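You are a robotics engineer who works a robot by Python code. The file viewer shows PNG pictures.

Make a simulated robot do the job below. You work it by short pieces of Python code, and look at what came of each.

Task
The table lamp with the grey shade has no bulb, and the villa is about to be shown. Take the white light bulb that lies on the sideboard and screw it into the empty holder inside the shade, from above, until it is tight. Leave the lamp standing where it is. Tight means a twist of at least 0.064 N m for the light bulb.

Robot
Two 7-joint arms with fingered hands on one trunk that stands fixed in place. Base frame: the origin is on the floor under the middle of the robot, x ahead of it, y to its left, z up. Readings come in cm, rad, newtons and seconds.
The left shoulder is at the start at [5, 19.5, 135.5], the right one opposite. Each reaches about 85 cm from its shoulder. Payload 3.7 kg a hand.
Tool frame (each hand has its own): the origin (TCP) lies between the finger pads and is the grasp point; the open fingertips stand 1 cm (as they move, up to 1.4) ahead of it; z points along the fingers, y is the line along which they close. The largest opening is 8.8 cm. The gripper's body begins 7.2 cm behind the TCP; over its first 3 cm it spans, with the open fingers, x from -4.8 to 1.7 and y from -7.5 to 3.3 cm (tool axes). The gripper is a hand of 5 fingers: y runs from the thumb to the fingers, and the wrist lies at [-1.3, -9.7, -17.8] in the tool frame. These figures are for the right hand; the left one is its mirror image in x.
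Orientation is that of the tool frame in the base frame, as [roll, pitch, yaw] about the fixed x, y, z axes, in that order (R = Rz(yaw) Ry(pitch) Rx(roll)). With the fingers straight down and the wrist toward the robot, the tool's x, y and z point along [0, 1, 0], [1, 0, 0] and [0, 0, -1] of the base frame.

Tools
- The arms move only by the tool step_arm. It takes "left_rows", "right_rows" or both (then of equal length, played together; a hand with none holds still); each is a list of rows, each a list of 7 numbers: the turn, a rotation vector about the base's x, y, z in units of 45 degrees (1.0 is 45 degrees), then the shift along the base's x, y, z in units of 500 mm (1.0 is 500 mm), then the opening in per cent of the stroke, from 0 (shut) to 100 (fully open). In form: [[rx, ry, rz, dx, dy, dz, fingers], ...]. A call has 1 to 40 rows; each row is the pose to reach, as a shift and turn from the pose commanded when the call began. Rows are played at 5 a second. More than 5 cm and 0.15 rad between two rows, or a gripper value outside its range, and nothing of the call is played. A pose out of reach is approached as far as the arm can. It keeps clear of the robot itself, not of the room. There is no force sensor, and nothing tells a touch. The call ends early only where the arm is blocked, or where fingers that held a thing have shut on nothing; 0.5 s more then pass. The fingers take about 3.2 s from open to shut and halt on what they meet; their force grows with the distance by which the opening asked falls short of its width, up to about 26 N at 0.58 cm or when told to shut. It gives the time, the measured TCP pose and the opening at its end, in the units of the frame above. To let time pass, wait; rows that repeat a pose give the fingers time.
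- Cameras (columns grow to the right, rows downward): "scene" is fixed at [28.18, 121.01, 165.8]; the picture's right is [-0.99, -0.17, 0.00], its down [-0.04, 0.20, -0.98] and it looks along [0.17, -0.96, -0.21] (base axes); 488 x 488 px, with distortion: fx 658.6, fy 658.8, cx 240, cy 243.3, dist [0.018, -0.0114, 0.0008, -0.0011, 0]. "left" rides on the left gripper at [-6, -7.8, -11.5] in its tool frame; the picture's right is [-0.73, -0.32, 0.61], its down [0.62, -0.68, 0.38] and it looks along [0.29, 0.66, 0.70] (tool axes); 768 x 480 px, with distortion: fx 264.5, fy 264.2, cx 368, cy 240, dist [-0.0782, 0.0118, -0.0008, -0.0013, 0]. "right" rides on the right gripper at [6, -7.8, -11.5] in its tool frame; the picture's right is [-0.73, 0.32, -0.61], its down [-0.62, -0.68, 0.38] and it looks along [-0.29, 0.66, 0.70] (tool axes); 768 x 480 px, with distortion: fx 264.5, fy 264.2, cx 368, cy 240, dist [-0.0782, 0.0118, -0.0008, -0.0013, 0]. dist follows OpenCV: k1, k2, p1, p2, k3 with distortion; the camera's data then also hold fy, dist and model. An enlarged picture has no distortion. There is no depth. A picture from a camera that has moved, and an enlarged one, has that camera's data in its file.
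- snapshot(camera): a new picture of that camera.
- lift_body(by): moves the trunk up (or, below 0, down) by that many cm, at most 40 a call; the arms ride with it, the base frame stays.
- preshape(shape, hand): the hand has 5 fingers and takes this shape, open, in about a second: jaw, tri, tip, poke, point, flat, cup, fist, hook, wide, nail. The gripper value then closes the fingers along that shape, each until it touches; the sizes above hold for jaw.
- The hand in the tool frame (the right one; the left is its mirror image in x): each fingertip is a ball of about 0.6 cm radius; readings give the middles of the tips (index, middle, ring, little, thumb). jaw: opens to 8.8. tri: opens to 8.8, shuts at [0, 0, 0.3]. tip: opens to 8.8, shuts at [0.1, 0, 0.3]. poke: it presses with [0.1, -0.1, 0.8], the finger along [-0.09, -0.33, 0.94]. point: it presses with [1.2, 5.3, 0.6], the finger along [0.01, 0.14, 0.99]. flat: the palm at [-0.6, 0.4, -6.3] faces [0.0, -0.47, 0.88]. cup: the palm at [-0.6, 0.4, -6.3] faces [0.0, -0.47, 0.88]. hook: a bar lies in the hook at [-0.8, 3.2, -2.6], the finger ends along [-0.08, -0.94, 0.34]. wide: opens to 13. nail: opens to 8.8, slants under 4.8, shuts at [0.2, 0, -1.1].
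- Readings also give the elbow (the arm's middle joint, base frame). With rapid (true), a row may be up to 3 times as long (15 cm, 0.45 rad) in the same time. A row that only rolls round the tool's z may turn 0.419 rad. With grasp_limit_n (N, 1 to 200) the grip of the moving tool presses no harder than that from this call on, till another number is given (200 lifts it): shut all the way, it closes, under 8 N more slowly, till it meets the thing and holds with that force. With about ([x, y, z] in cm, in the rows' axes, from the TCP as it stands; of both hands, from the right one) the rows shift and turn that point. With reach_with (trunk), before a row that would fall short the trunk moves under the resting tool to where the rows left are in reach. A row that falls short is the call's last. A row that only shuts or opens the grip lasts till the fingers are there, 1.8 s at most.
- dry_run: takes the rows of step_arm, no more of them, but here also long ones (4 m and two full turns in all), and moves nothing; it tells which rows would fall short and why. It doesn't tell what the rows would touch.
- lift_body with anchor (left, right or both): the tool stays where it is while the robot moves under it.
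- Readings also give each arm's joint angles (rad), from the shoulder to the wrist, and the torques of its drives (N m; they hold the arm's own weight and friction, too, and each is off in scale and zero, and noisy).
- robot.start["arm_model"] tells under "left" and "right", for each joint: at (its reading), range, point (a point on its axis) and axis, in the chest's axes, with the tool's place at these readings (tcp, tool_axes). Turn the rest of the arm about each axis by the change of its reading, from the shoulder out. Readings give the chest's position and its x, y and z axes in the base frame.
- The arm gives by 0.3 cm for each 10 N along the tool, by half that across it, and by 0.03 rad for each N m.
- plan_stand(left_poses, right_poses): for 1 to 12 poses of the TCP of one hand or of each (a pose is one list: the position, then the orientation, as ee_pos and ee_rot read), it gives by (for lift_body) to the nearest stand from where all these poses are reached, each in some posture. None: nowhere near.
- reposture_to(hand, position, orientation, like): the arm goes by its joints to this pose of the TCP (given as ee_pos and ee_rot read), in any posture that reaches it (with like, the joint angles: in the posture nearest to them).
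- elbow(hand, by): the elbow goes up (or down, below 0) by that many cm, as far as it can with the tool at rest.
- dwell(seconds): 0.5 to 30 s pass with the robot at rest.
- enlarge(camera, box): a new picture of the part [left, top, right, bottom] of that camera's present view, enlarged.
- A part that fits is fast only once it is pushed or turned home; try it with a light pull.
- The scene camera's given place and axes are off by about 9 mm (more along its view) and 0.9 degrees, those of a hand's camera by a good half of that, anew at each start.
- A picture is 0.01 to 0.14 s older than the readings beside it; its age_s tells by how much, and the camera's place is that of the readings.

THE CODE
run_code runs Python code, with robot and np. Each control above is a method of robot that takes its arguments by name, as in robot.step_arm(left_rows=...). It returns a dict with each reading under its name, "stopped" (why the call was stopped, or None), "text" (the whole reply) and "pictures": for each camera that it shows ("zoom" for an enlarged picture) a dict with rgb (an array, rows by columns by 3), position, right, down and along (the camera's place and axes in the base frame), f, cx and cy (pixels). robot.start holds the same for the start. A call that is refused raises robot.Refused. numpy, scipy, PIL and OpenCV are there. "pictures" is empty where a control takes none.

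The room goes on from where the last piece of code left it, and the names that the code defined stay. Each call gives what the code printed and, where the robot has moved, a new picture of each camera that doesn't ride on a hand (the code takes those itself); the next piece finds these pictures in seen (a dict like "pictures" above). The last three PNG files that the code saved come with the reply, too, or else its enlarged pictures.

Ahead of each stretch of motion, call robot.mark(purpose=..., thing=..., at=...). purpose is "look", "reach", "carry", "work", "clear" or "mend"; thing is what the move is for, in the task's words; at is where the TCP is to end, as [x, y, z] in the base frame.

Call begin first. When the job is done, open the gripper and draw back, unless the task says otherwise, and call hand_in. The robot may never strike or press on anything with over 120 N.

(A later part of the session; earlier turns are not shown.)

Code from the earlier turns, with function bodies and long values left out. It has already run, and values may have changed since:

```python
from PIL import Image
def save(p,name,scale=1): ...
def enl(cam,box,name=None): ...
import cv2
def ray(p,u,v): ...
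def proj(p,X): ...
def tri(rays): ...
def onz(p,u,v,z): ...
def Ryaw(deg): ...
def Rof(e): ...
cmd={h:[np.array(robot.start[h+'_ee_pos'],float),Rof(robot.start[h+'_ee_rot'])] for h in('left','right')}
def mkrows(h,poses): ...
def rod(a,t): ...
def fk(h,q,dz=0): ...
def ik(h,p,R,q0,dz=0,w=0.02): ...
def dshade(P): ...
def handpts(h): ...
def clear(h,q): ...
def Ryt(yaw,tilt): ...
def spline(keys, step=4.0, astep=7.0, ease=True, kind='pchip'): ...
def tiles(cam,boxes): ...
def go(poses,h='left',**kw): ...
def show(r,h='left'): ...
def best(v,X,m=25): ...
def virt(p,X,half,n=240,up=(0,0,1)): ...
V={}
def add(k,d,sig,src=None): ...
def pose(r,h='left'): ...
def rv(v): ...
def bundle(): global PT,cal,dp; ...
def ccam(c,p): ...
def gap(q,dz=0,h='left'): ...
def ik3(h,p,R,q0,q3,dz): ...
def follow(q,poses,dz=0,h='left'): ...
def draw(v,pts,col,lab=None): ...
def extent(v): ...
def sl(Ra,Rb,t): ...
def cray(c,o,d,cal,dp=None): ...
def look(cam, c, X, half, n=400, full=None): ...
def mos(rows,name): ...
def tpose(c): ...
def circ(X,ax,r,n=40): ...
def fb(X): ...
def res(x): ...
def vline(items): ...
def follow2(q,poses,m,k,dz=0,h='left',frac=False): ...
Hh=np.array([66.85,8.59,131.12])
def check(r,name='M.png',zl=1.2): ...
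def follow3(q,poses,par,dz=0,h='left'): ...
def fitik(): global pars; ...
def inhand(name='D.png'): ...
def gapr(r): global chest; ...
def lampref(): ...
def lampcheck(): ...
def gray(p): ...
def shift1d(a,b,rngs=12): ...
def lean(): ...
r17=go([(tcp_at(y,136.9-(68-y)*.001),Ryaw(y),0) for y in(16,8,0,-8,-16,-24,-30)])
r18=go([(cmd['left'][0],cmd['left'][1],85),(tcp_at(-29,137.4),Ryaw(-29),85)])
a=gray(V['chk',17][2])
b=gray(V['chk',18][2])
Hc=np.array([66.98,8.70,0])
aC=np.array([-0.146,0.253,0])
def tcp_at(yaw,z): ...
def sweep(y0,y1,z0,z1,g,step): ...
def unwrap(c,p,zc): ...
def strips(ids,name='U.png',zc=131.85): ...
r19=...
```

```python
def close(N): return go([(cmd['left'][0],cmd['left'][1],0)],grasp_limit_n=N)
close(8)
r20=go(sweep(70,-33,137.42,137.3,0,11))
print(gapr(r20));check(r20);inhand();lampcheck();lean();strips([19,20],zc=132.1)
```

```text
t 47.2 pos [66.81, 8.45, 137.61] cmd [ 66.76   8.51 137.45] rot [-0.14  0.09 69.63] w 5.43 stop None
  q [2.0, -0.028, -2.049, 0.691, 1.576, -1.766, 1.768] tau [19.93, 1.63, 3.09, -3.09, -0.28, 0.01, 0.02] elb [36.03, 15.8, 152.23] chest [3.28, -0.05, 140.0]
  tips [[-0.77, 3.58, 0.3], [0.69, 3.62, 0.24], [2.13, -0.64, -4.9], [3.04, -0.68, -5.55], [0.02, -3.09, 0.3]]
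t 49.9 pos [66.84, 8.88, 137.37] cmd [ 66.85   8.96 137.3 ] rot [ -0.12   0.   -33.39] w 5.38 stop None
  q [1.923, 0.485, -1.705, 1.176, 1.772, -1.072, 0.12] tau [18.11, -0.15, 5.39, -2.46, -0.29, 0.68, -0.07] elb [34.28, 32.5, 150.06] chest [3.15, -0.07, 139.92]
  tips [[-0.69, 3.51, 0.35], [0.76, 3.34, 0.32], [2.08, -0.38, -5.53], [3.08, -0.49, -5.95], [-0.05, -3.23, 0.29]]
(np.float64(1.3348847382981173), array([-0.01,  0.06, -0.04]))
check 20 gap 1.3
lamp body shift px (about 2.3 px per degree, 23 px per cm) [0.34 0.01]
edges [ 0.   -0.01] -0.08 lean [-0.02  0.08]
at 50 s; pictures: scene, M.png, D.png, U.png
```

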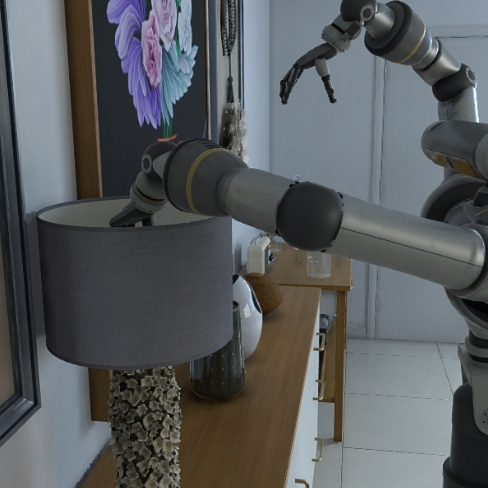

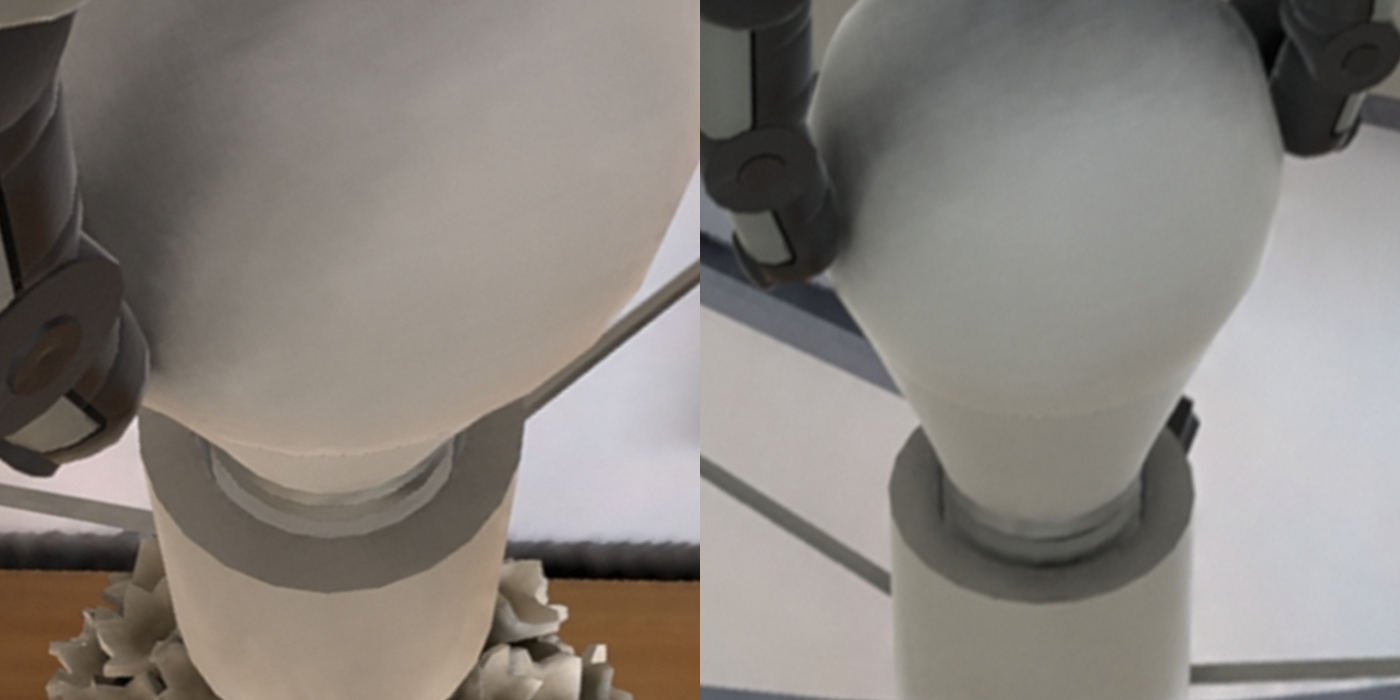

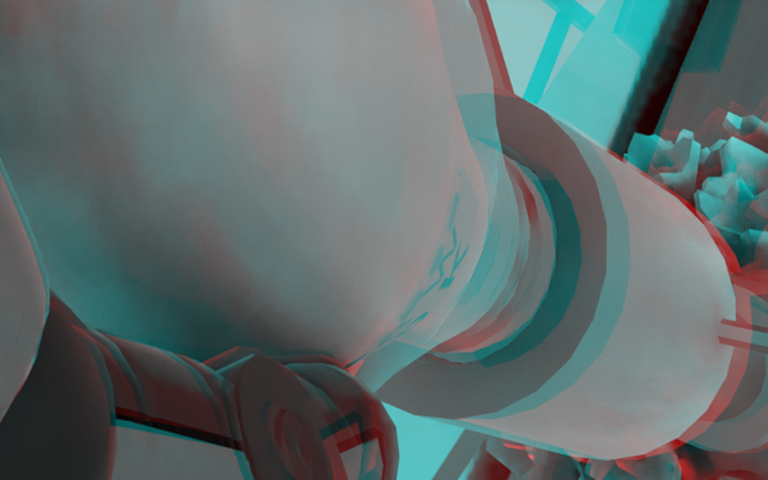

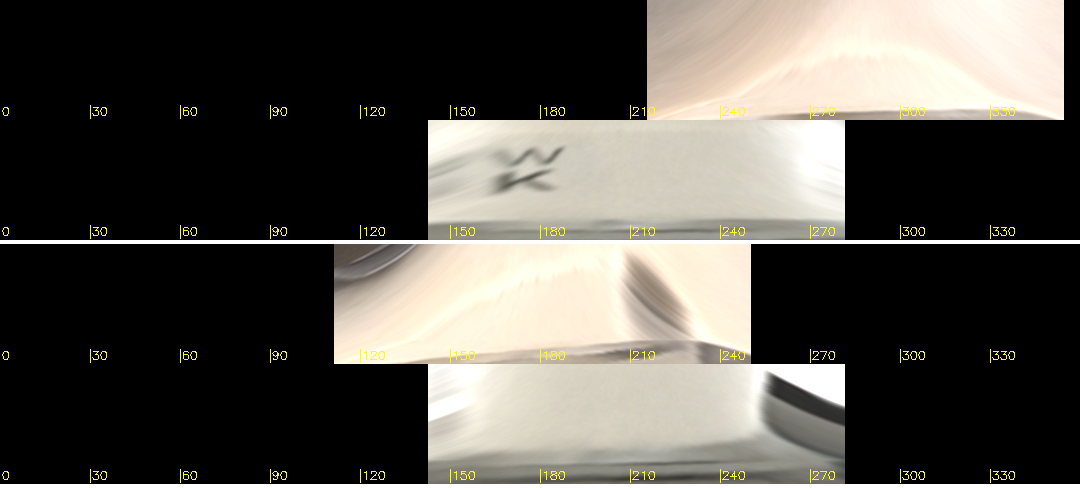

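```python
def tcp_at(yaw,z):
    p=Hc-Ryaw(yaw)@aC+np.interp(yaw,[-33,70],[0,.12])*Ryaw(70)[:,1];p[2]=z;return p
def back(y0,z): return go([(cmd['left'][0],cmd['left'][1],83)]+sweep(y0,70,z,z-.05,83,16))
r21=back(-33,137.3);check(r21,'M0.png')
close(8)
r22=go(sweep(70,-33,137.25,137.2,0,11))
print(gapr(r22));check(r22);lampcheck();strips([21,22],zc=131.9)
```

```text
t 53.2 pos [66.83, 8.35, 137.25] cmd [ 66.8    8.62 137.25] rot [-0.24  0.02 70.26] w 7.35 stop None
  q [1.986, -0.026, -2.019, 0.684, 1.545, -1.778, 1.775] tau [19.88, 1.75, 2.66, -3.0, -0.48, 0.0, -0.01] elb [36.22, 15.79, 152.16] chest [3.28, 0.09, 139.93]
  tips [[-0.79, 4.22, 0.25], [0.77, 4.25, 0.27], [2.05, -0.56, -4.72], [3.1, -0.77, -5.17], [0.02, -4.37, 0.27]]
check 21 gap 2.3
t 54.9 pos [66.9, 8.52, 137.29] cmd [ 66.8    8.62 137.25] rot [-0.23  0.11 69.91] w 5.39 stop None
  q [1.986, -0.024, -2.019, 0.688, 1.543, -1.777, 1.772] tau [20.33, 0.93, 3.25, -2.95, -0.23, -0.15, 0.03] elb [36.18, 16.17, 151.81] chest [3.31, 0.11, 139.93]
  tips [[-0.74, 3.32, 0.36], [0.69, 3.44, 0.3], [2.1, -0.56, -5.05], [3.01, -0.57, -5.67], [0.01, -3.28, 0.34]]
t 57.5 pos [66.9, 8.73, 137.09] cmd [ 66.85   8.96 137.2 ] rot [  0.03  -0.11 -33.22] w 5.35 stop None
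  q [1.923, 0.485, -1.71, 1.185, 1.761, -1.065, 0.133] tau [19.99, 0.57, 6.04, -2.96, -0.41, 0.65, -0.08] elb [34.63, 32.19, 149.81] chest [3.26, 0.05, 139.94]
  tips [[-0.82, 3.35, 0.4], [0.71, 3.3, 0.28], [2.13, -0.51, -5.38], [3.07, -0.51, -5.95], [-0.08, -3.4, 0.28]]
(np.float64(1.0977104754841076), array([-0.07, -0.11, -0.08]))
check 22 gap 1.1
lamp body shift px (about 2.3 px per degree, 23 px per cm) [0.23 0.05]
at 57 s; pictures: scene, M0.png, M.png, U.png
```

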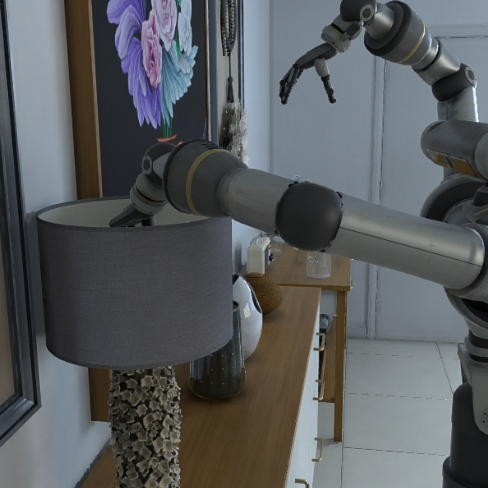

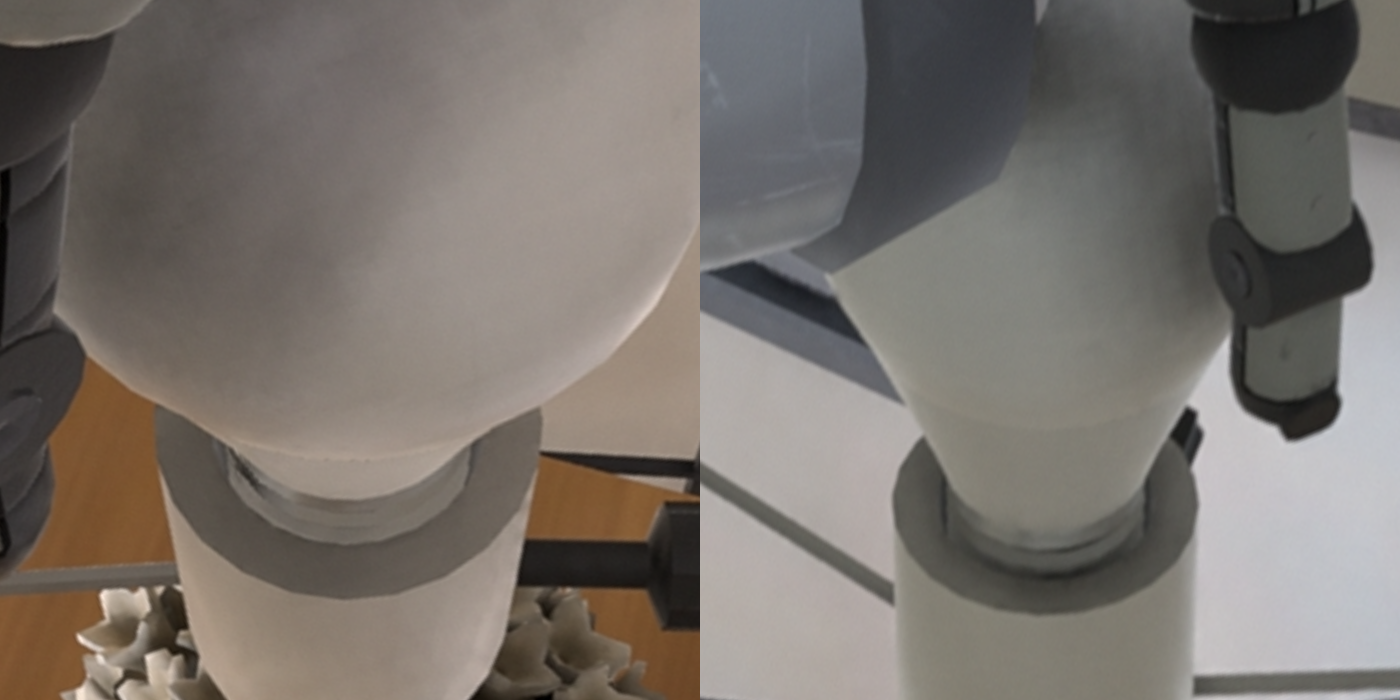

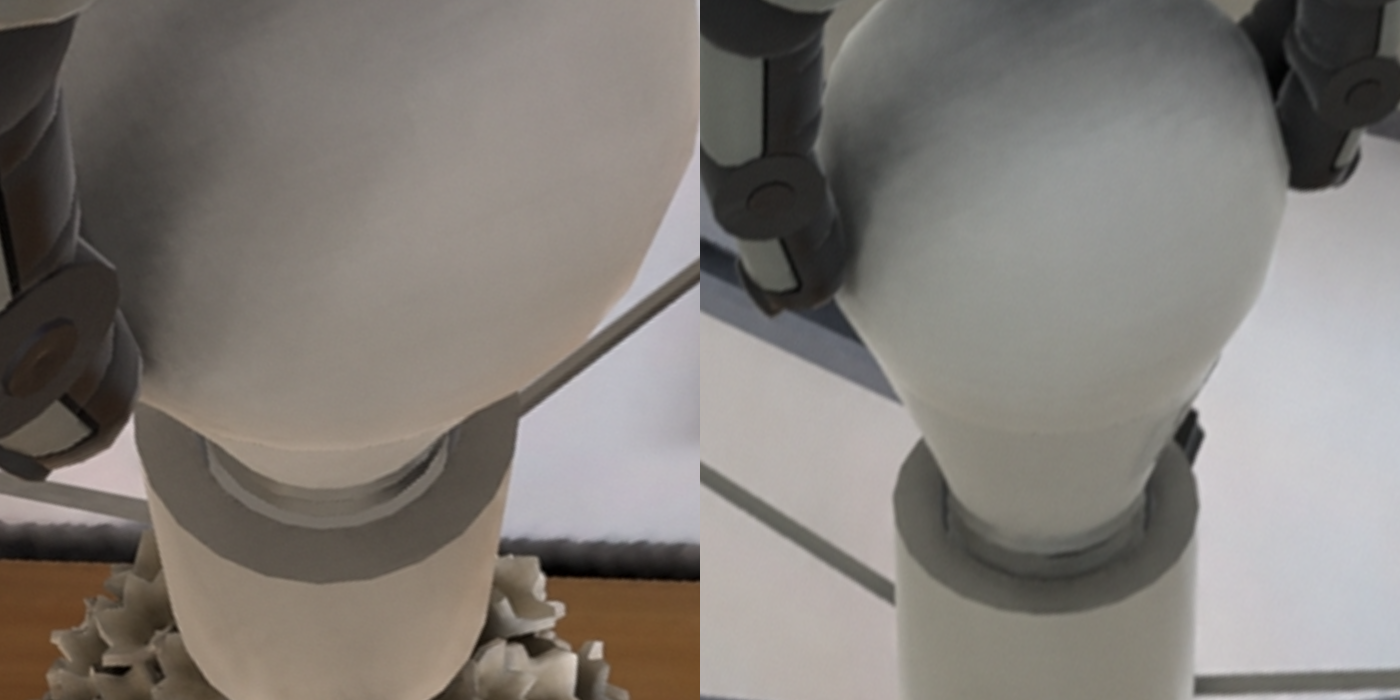

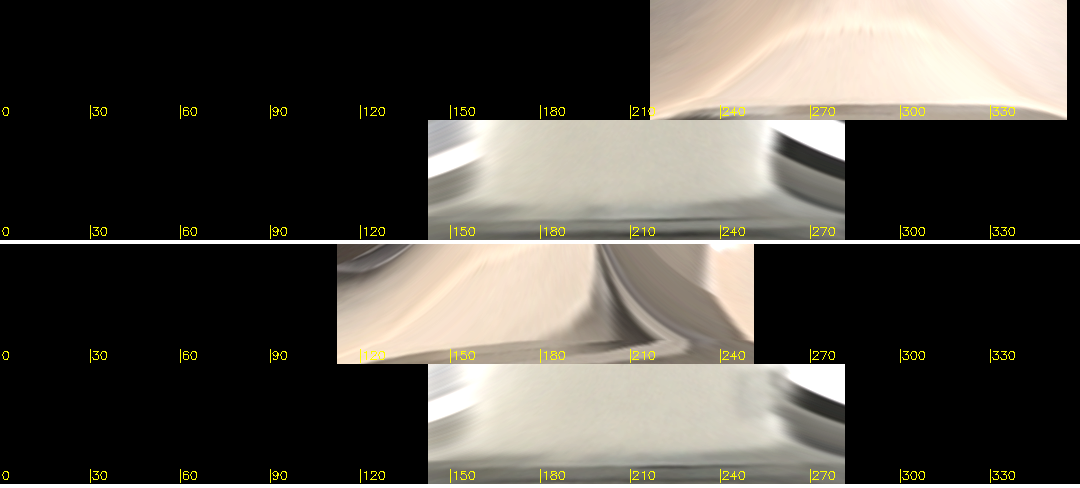

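```python
r23=back(-33,137.25);check(r23,'M0.png')
close(8)
r24=go(sweep(70,-28,137.18,137.12,0,11))
print(gapr(r24));check(r24);lampcheck();strips([23,24],zc=131.8)
```

```text
t 60.9 pos [66.9, 8.59, 137.35] cmd [ 66.8    8.62 137.2 ] rot [ 0.11 -0.04 69.97] w 7.38 stop None
  q [1.988, -0.028, -2.032, 0.686, 1.552, -1.773, 1.77] tau [19.69, 1.37, 2.61, -3.56, -0.47, -0.18, 0.0] elb [36.39, 15.92, 152.01] chest [3.27, 0.12, 139.94]
  tips [[-0.74, 4.32, 0.49], [0.68, 4.3, 0.29], [2.11, -0.53, -4.53], [3.11, -0.67, -5.16], [-0.07, -4.39, 0.17]]
check 23 gap 2.2
t 62.6 pos [66.93, 8.56, 137.31] cmd [ 66.8    8.62 137.2 ] rot [ 0.21  0.03 69.86] w 5.4 stop None
  q [1.988, -0.028, -2.032, 0.686, 1.552, -1.773, 1.768] tau [19.87, 1.28, 2.79, -3.6, -0.48, -0.12, 0.05] elb [36.18, 16.03, 151.94] chest [3.28, 0.08, 139.94]
  tips [[-0.69, 3.43, 0.27], [0.69, 3.39, 0.38], [2.1, -0.58, -5.07], [3.02, -0.61, -5.63], [0.03, -3.26, 0.25]]
t 65.0 pos [66.76, 8.79, 137.15] cmd [ 66.83   8.95 137.12] rot [  0.15  -0.13 -28.46] w 5.39 stop None
  q [1.93, 0.489, -1.716, 1.218, 1.695, -1.072, 0.26] tau [19.73, 0.21, 6.07, -2.97, -0.43, 0.6, -0.03] elb [34.44, 32.47, 150.25] chest [3.28, 0.04, 139.93]
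  tips [[-0.75, 3.4, 0.35], [0.69, 3.39, 0.38], [2.11, -0.55, -5.42], [3.14, -0.54, -5.79], [-0.15, -3.26, 0.26]]
(np.float64(1.2680604861172409), array([-0.15, -0.13,  0.06]))
check 24 gap 1.3
lamp body shift px (about 2.3 px per degree, 23 px per cm) [0.3  0.05]
at 65 s; pictures: scene, M0.png, M.png, U.png
```

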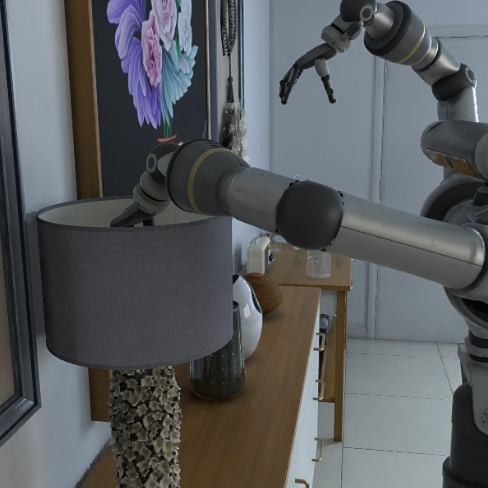

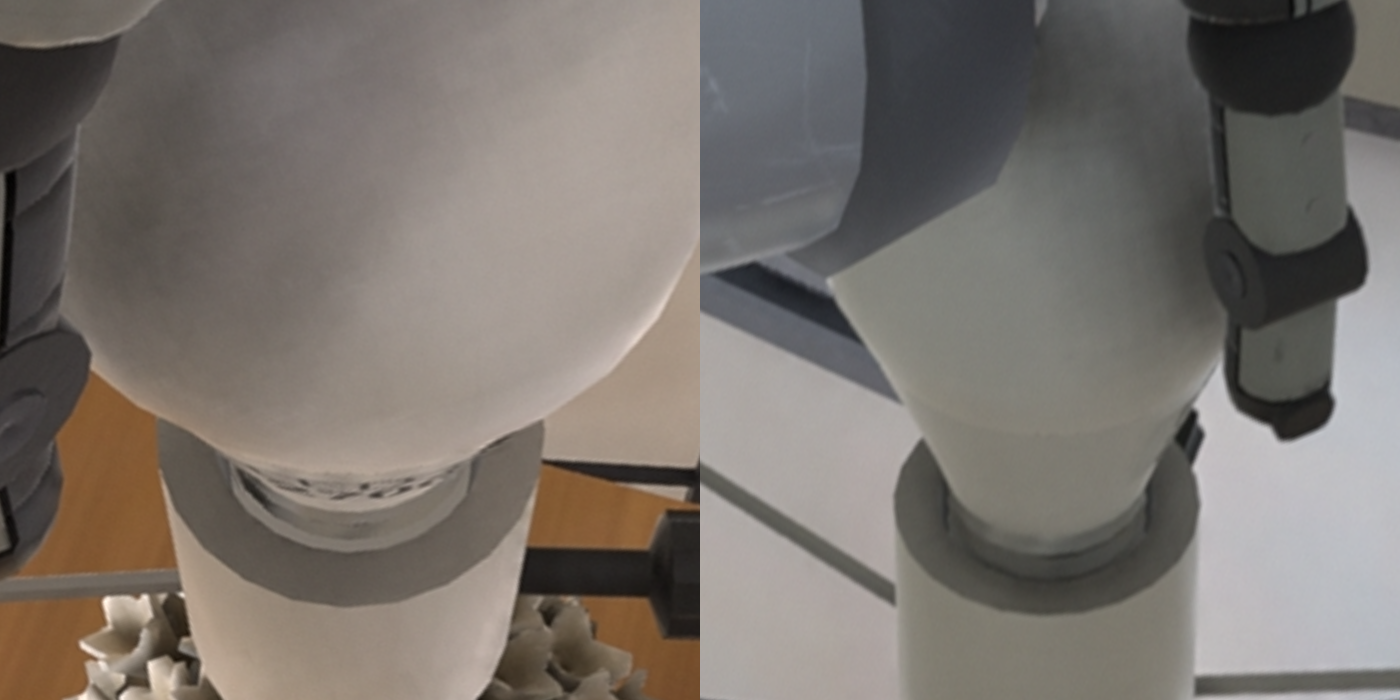

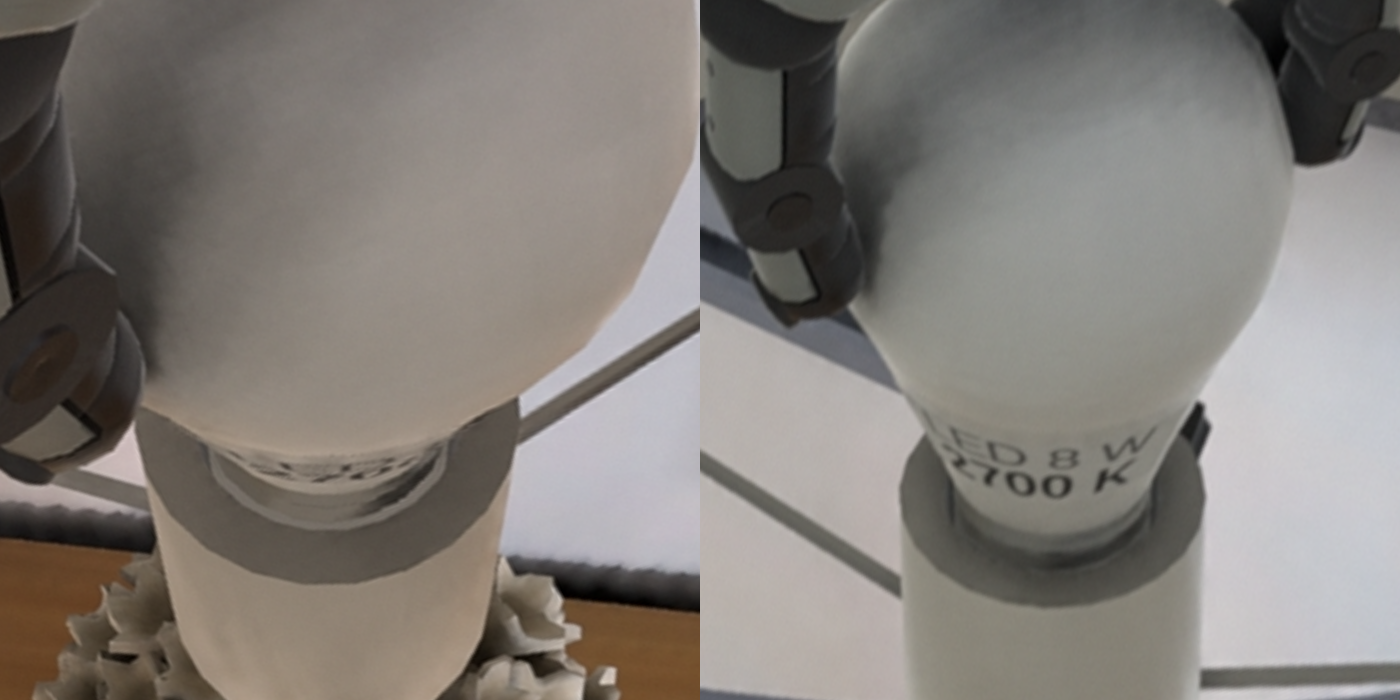

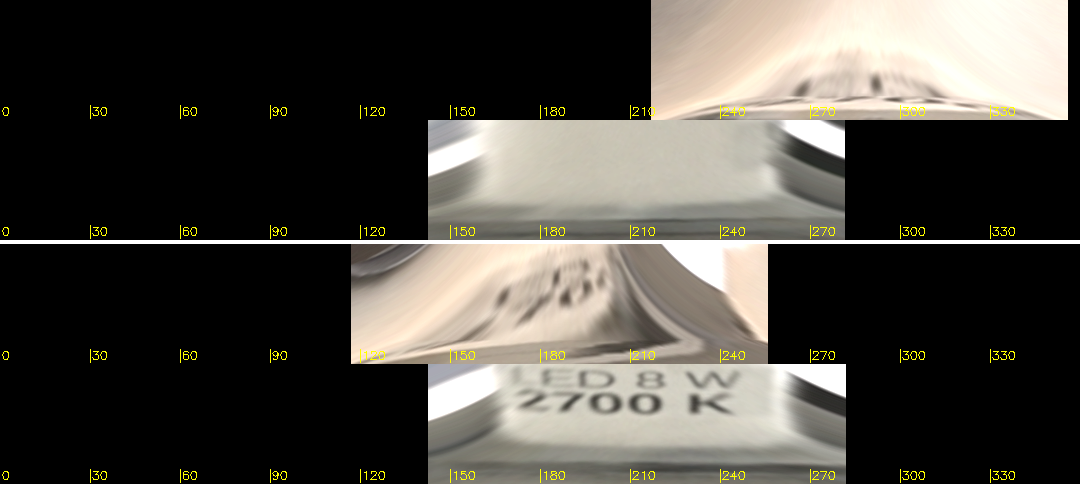

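```python
IH={}
def stroke(k,z0,z1,N=8,y1=-28):
    close(N);a=enl('left',[345,225,465,340])
    r=go(sweep(70,y1,z0,z1,0,11));b=enl('left',[345,225,465,340]);IH[k]=(a,b)
    print(gapr(r));lampcheck()
    def enh(p):
        g=gray(p)[:,120:700];return np.clip(g*.9+5*(cv2.GaussianBlur(g,(0,0),1)-cv2.GaussianBlur(g,(0,0),6)),0,255).astype(np.uint8)
    Image.fromarray(np.hstack([enh(a),enh(b)])).save('IH.png');check(r);return r
r25=back(-28,137.2);check(r25,'M0.png')
r26=stroke(5,137.12,137.05);strips([25,26],zc=131.7)
```

```text
t 68.3 pos [66.77, 8.47, 137.35] cmd [ 66.8    8.62 137.15] rot [-0.31 -0.1  69.97] w 7.28 stop None
  q [1.988, -0.023, -2.021, 0.695, 1.545, -1.775, 1.777] tau [19.83, 1.99, 2.77, -3.0, -0.48, -0.01, -0.01] elb [36.58, 16.37, 152.12] chest [3.26, 0.08, 139.92]
  tips [[-0.69, 4.23, 0.37], [0.7, 4.23, 0.29], [2.08, -0.59, -4.53], [3.02, -0.71, -5.26], [0.0, -4.27, 0.36]]
check 25 gap 2.3
t 70.0 pos [67.0, 8.71, 137.38] cmd [ 66.8    8.62 137.15] rot [-0.32 -0.18 69.74] w 5.33 stop None
  q [1.988, -0.021, -2.023, 0.696, 1.545, -1.773, 1.775] tau [20.12, 0.97, 3.18, -2.87, -0.21, 0.02, 0.02] elb [36.11, 16.3, 151.84] chest [3.28, 0.11, 139.92]
  tips [[-0.67, 3.38, 0.33], [0.72, 3.43, 0.32], [2.06, -0.63, -5.13], [3.02, -0.73, -5.64], [-0.09, -3.33, 0.22]]
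t 72.4 pos [66.91, 8.77, 137.25] cmd [ 66.83   8.95 137.05] rot [ -0.19  -0.29 -28.12] w 5.33 stop None
  q [1.937, 0.487, -1.728, 1.216, 1.703, -1.061, 0.265] tau [18.1, 0.49, 5.25, -2.63, -0.36, 0.28, -0.1] elb [34.37, 32.58, 150.2] chest [3.25, -0.03, 139.85]
  tips [[-0.74, 3.3, 0.28], [0.72, 3.43, 0.32], [2.08, -0.42, -5.52], [3.06, -0.55, -5.84], [-0.05, -3.33, 0.11]]
(np.float64(1.3423063548953658), array([-0.08, -0.01,  0.09]))
lamp body shift px (about 2.3 px per degree, 23 px per cm) [0.33 0.03]
check 26 gap 1.3
at 72 s; pictures: scene, IH.png, M.png, U.png
```

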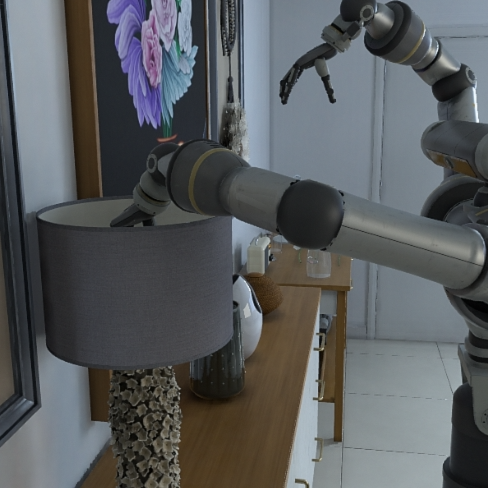

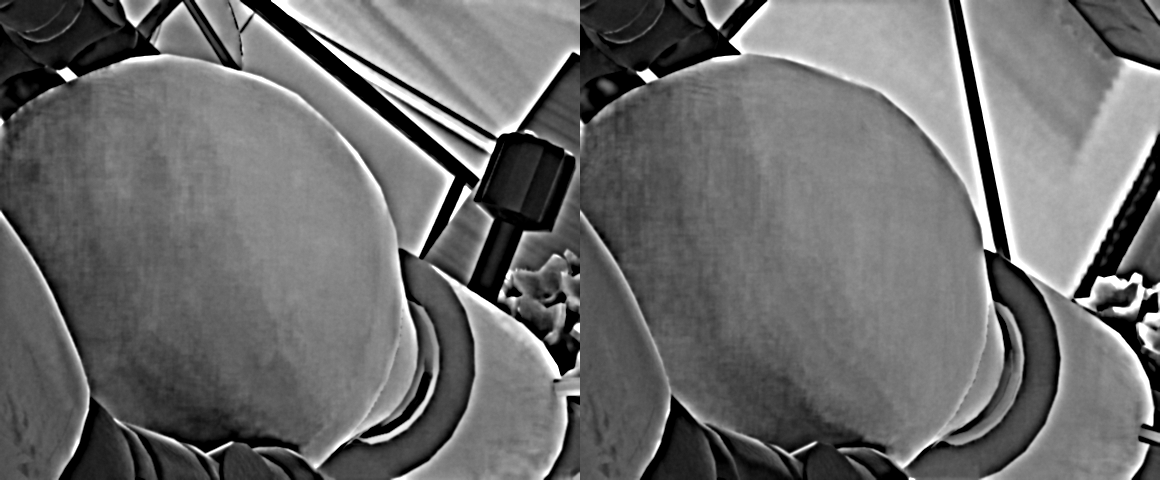

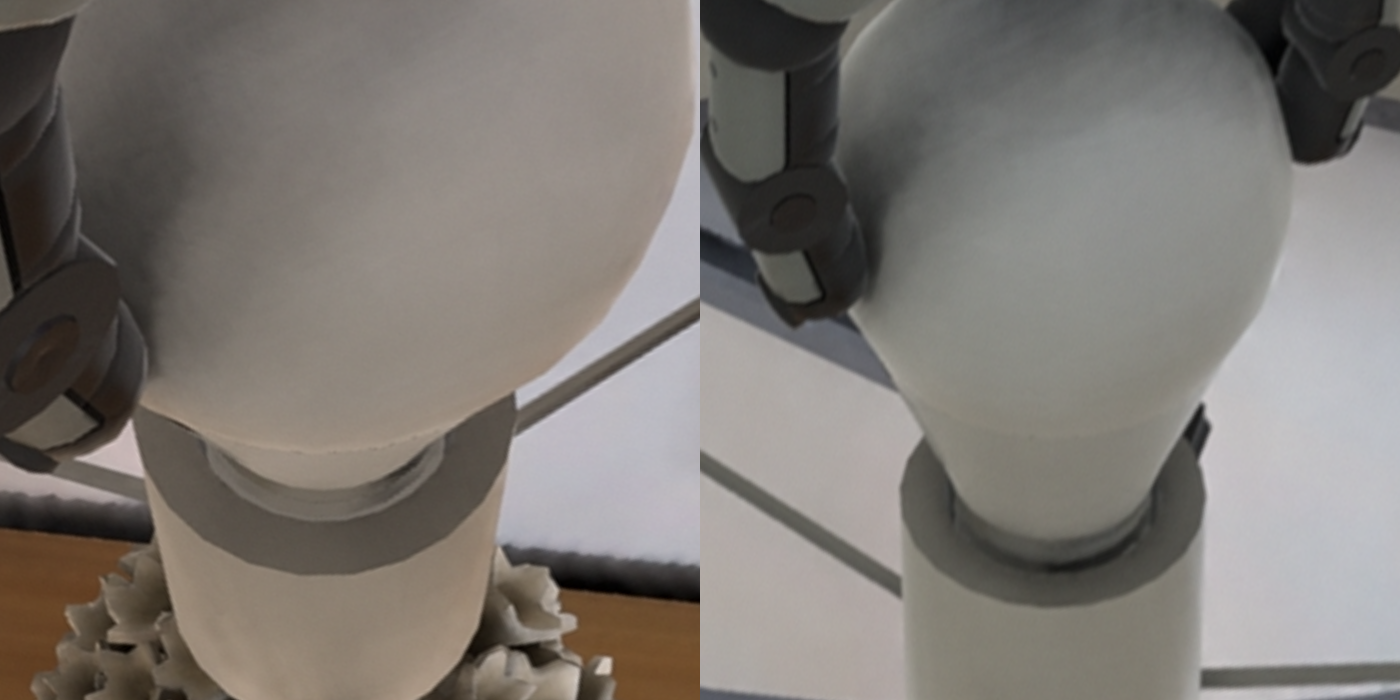

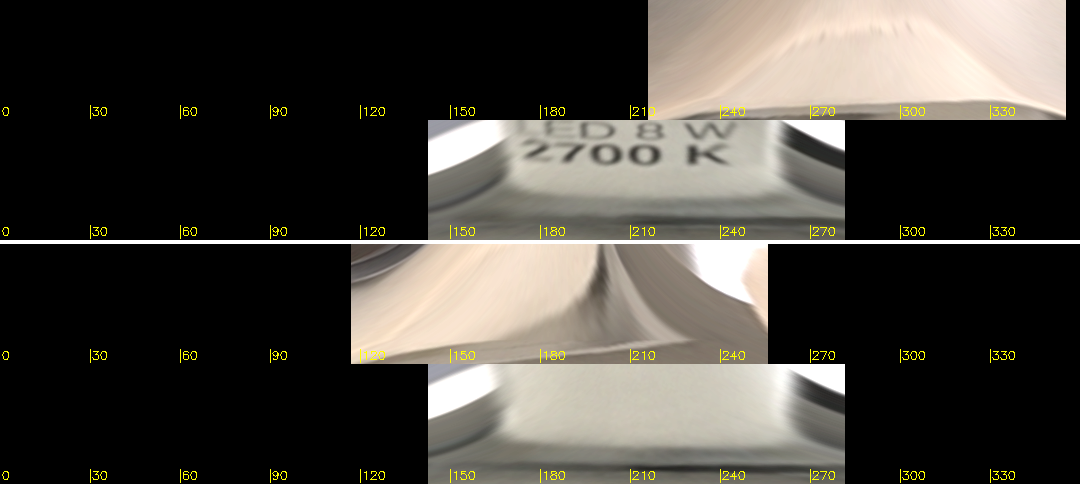

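```python
r27=back(-28,137.05);check(r27,'M0.png')
r28=stroke(6,136.97,136.9,y1=-25);strips([27,28],zc=131.6)
```

```text
t 75.7 pos [66.9, 8.61, 137.02] cmd [ 66.8    8.62 137.  ] rot [-0.18 -0.17 69.86] w 7.26 stop None
  q [1.988, -0.017, -2.023, 0.707, 1.545, -1.77, 1.785] tau [19.82, 2.09, 2.72, -3.04, -0.49, -0.01, 0.08] elb [36.26, 16.1, 151.9] chest [3.15, -0.01, 139.93]
  tips [[-0.65, 4.22, 0.21], [0.69, 4.18, 0.35], [2.07, -0.7, -4.63], [2.91, -0.66, -5.24], [0.05, -4.39, 0.28]]
check 27 gap 2.2
t 77.2 pos [66.9, 8.55, 137.02] cmd [ 66.8    8.62 137.  ] rot [-0.26 -0.06 69.63] w 5.35 stop None
  q [1.988, -0.016, -2.023, 0.71, 1.545, -1.768, 1.784] tau [20.33, 1.51, 3.21, -2.92, -0.37, 0.03, 0.09] elb [36.42, 16.27, 151.68] chest [3.18, 0.01, 139.93]
  tips [[-0.75, 3.41, 0.22], [0.68, 3.36, 0.34], [2.13, -0.61, -5.01], [2.97, -0.65, -5.62], [-0.03, -3.31, 0.16]]
t 79.6 pos [66.92, 8.74, 137.01] cmd [ 66.82   8.95 136.9 ] rot [ -0.05  -0.2  -25.31] w 5.5 stop None
  q [1.955, 0.485, -1.761, 1.236, 1.688, -1.052, 0.337] tau [19.06, 0.11, 6.02, -2.16, -0.25, 0.44, -0.06] elb [34.12, 32.71, 150.46] chest [3.13, -0.08, 139.86]
  tips [[-0.75, 3.36, 0.32], [0.59, 3.29, 0.37], [2.19, -0.39, -5.52], [3.11, -0.48, -5.88], [-0.09, -3.29, 0.32]]
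(np.float64(1.3277439651533647), array([0.18, 0.07, 0.08]))
lamp body shift px (about 2.3 px per degree, 23 px per cm) [0.32 0.03]
check 28 gap 1.3
at 80 s; pictures: scene, IH.png, M.png, U.png
```

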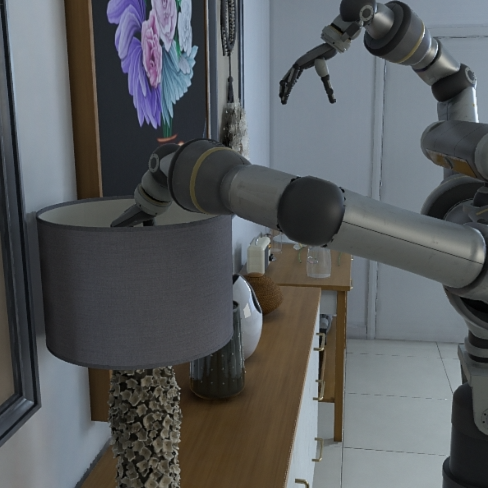

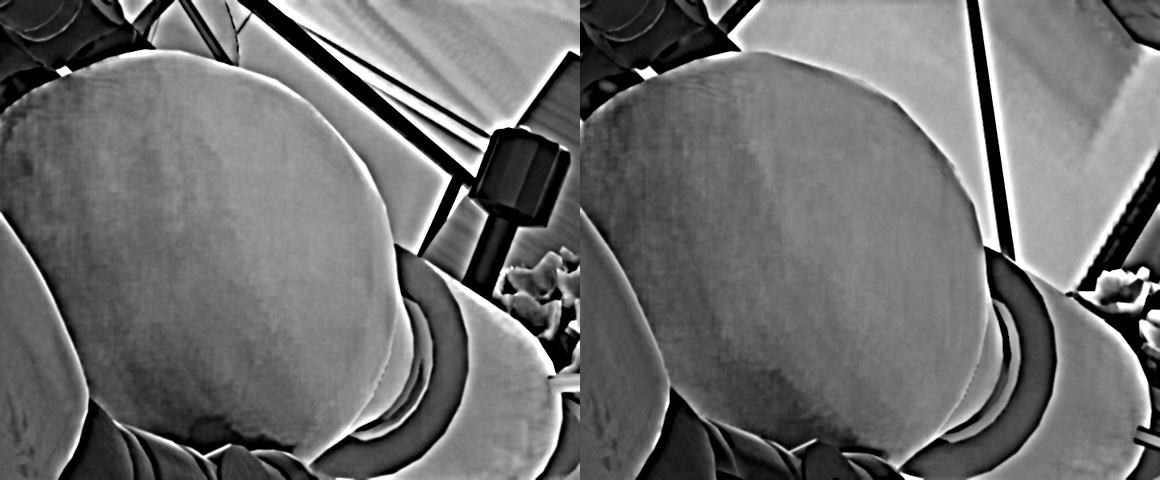

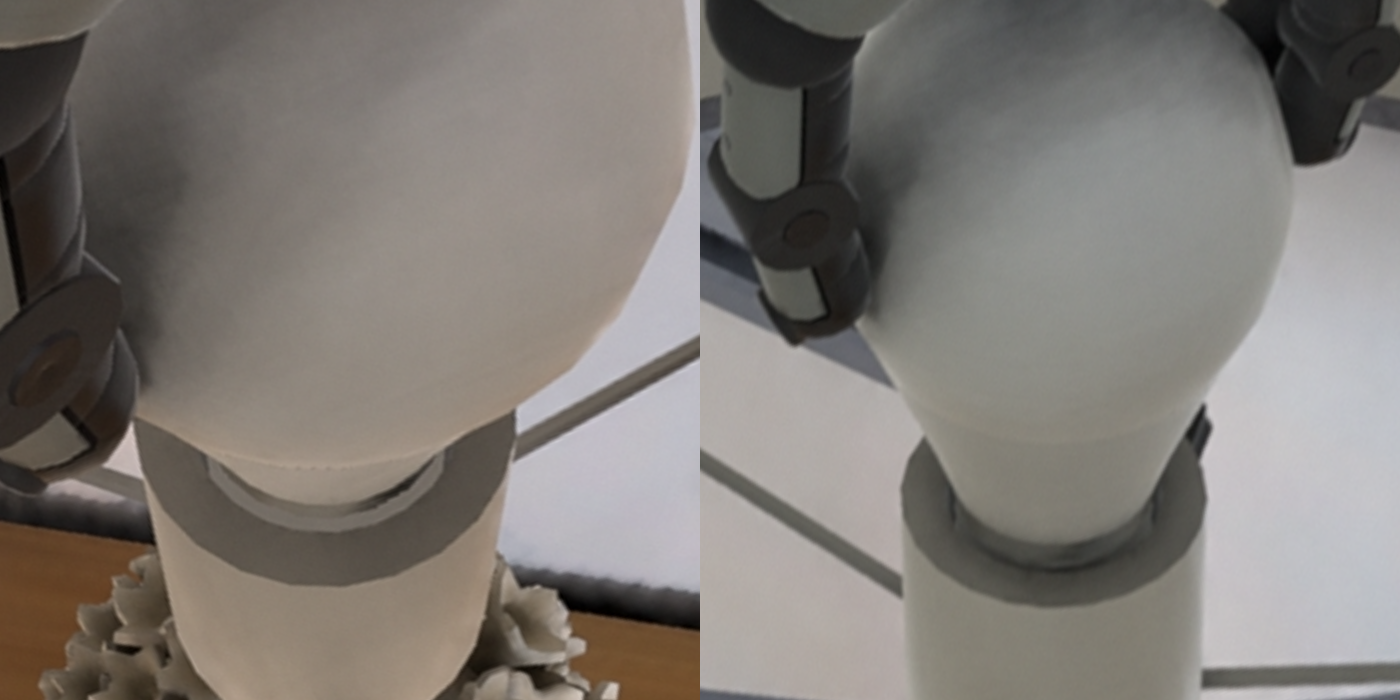

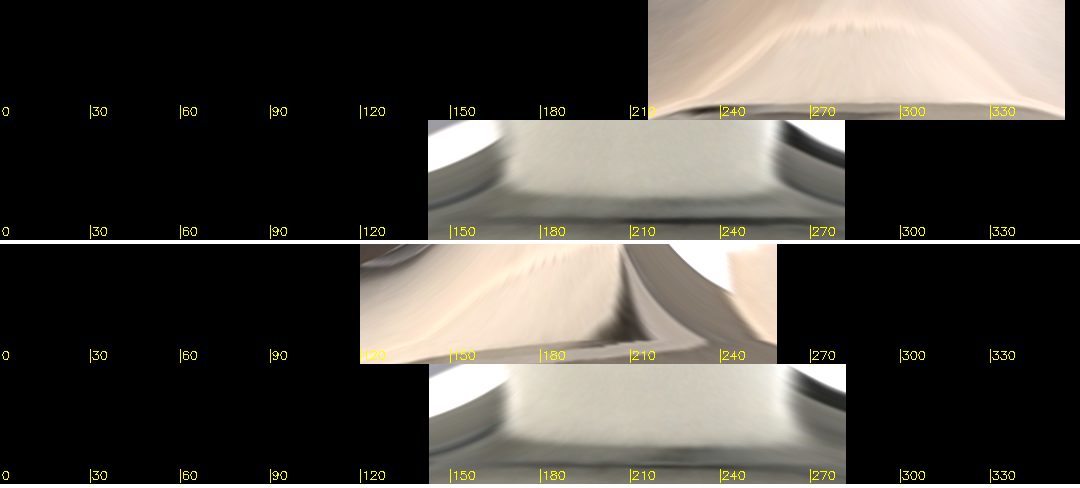

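```python
r29=back(-25,136.92);check(r29,'M0.png')
r30=stroke(7,136.85,136.78,y1=-25);strips([29,30],zc=131.5)
```

```text
t 82.7 pos [66.9, 8.52, 136.91] cmd [ 66.8    8.62 136.87] rot [-0.26 -0.06 70.08] w 7.38 stop None
  q [1.993, -0.023, -2.049, 0.705, 1.571, -1.763, 1.787] tau [20.36, 1.68, 3.12, -3.22, -0.33, -0.1, 0.07] elb [36.34, 16.29, 151.95] chest [3.19, 0.01, 139.97]
  tips [[-0.85, 4.15, 0.39], [0.69, 4.25, 0.36], [2.13, -0.58, -4.72], [2.98, -0.69, -5.26], [-0.01, -4.37, 0.34]]
check 29 gap 2.2
t 84.8 pos [66.89, 8.59, 136.92] cmd [ 66.8    8.62 136.87] rot [-0.26 -0.06 69.85] w 5.44 stop None
  q [1.993, -0.023, -2.049, 0.703, 1.569, -1.759, 1.784] tau [20.04, 1.73, 3.02, -3.45, -0.4, -0.11, 0.0] elb [36.2, 16.27, 152.03] chest [3.2, -0.01, 139.97]
  tips [[-0.67, 3.38, 0.38], [0.72, 3.53, 0.36], [2.08, -0.59, -5.1], [3.0, -0.64, -5.57], [-0.04, -3.21, 0.18]]
t 87.3 pos [66.78, 8.67, 136.8] cmd [ 66.82   8.95 136.78] rot [  0.04  -0.34 -25.43] w 5.38 stop None
  q [1.953, 0.49, -1.761, 1.244, 1.679, -1.047, 0.34] tau [19.39, -0.03, 6.06, -3.13, -0.47, 0.55, -0.06] elb [34.34, 32.49, 150.64] chest [3.27, -0.06, 140.02]
  tips [[-0.76, 3.45, 0.27], [0.74, 3.38, 0.29], [2.17, -0.43, -5.61], [3.1, -0.37, -5.94], [0.07, -3.26, 0.12]]
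(np.float64(1.1778651157233357), array([-0.12, -0.13, -0.13]))
lamp body shift px (about 2.3 px per degree, 23 px per cm) [0.3  0.06]
check 30 gap 1.2
at 87 s; pictures: scene, IH.png, M.png, U.png
```

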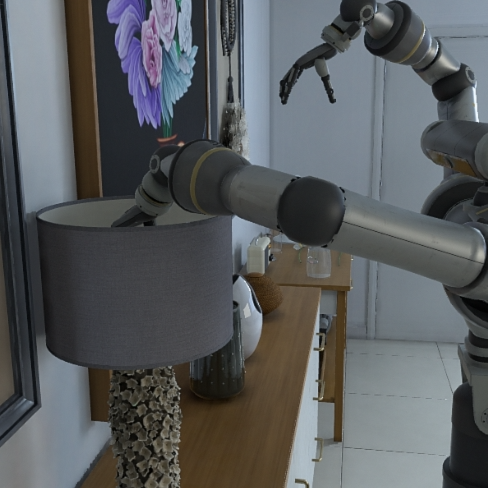

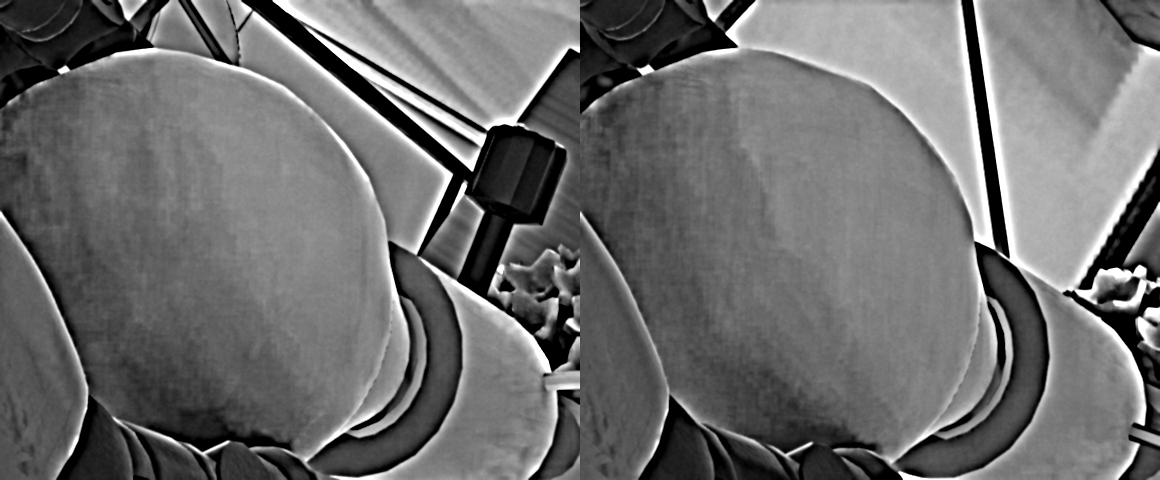

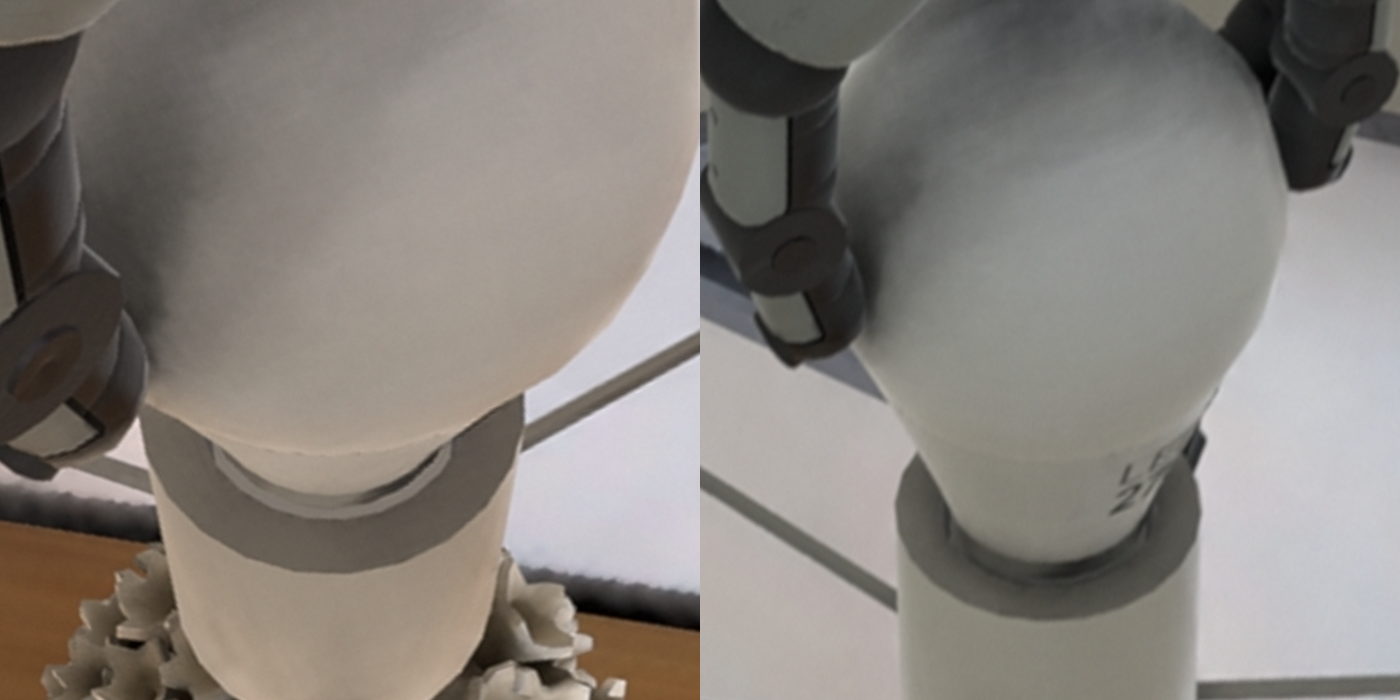

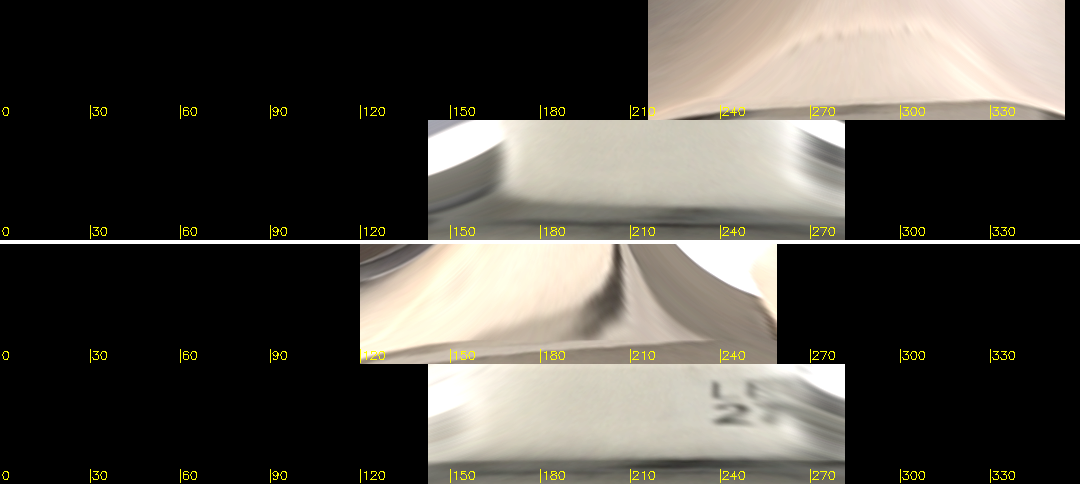

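```python
r31=back(-25,136.82);check(r31,'M0.png')
r32=stroke(8,136.75,136.72,y1=15);strips([31,32],zc=131.4)
```

```text
t 90.4 pos [66.98, 8.62, 136.91] cmd [ 66.8    8.62 136.77] rot [-0.12 -0.04 70.2 ] w 7.35 stop None
  q [1.991, -0.028, -2.054, 0.693, 1.574, -1.761, 1.78] tau [19.8, 1.63, 2.66, -3.19, -0.49, -0.02, -0.01] elb [36.37, 16.15, 151.8] chest [3.29, -0.02, 139.9]
  tips [[-0.7, 4.16, 0.33], [0.64, 4.32, 0.43], [2.08, -0.59, -4.73], [3.14, -0.62, -5.36], [-0.01, -4.41, 0.15]]
check 31 gap 2.1
t 92.2 pos [66.89, 8.62, 136.91] cmd [ 66.8    8.62 136.77] rot [-0.08 -0.1  69.8 ] w 5.35 stop None
  q [1.991, -0.024, -2.054, 0.7, 1.573, -1.758, 1.782] tau [20.5, 1.17, 3.11, -3.37, -0.26, -0.18, 0.03] elb [36.24, 16.06, 152.03] chest [3.33, -0.01, 139.9]
  tips [[-0.68, 3.3, 0.31], [0.74, 3.36, 0.25], [2.16, -0.63, -5.06], [2.95, -0.69, -5.69], [-0.02, -3.26, 0.2]]
t 93.9 pos [66.87, 8.73, 136.6] cmd [ 66.72   8.83 136.72] rot [-0.04 -0.16 15.2 ] w 5.43 stop None
  q [2.072, 0.34, -1.957, 1.26, 1.478, -1.251, 1.196] tau [20.04, 0.28, 5.44, -3.97, -0.71, 0.07, -0.14] elb [34.31, 28.25, 154.16] chest [3.32, -0.07, 139.9]
  tips [[-0.68, 3.3, 0.31], [0.65, 3.27, 0.31], [2.18, -0.38, -5.5], [3.05, -0.41, -5.9], [-0.24, -3.27, 0.38]]
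(np.float64(2.0460648067600484), array([-0.09,  0.15, -0.08]))
lamp body shift px (about 2.3 px per degree, 23 px per cm) [0.34 0.04]
check 32 gap 2.0
at 94 s; pictures: scene, IH.png, M.png, U.png
```

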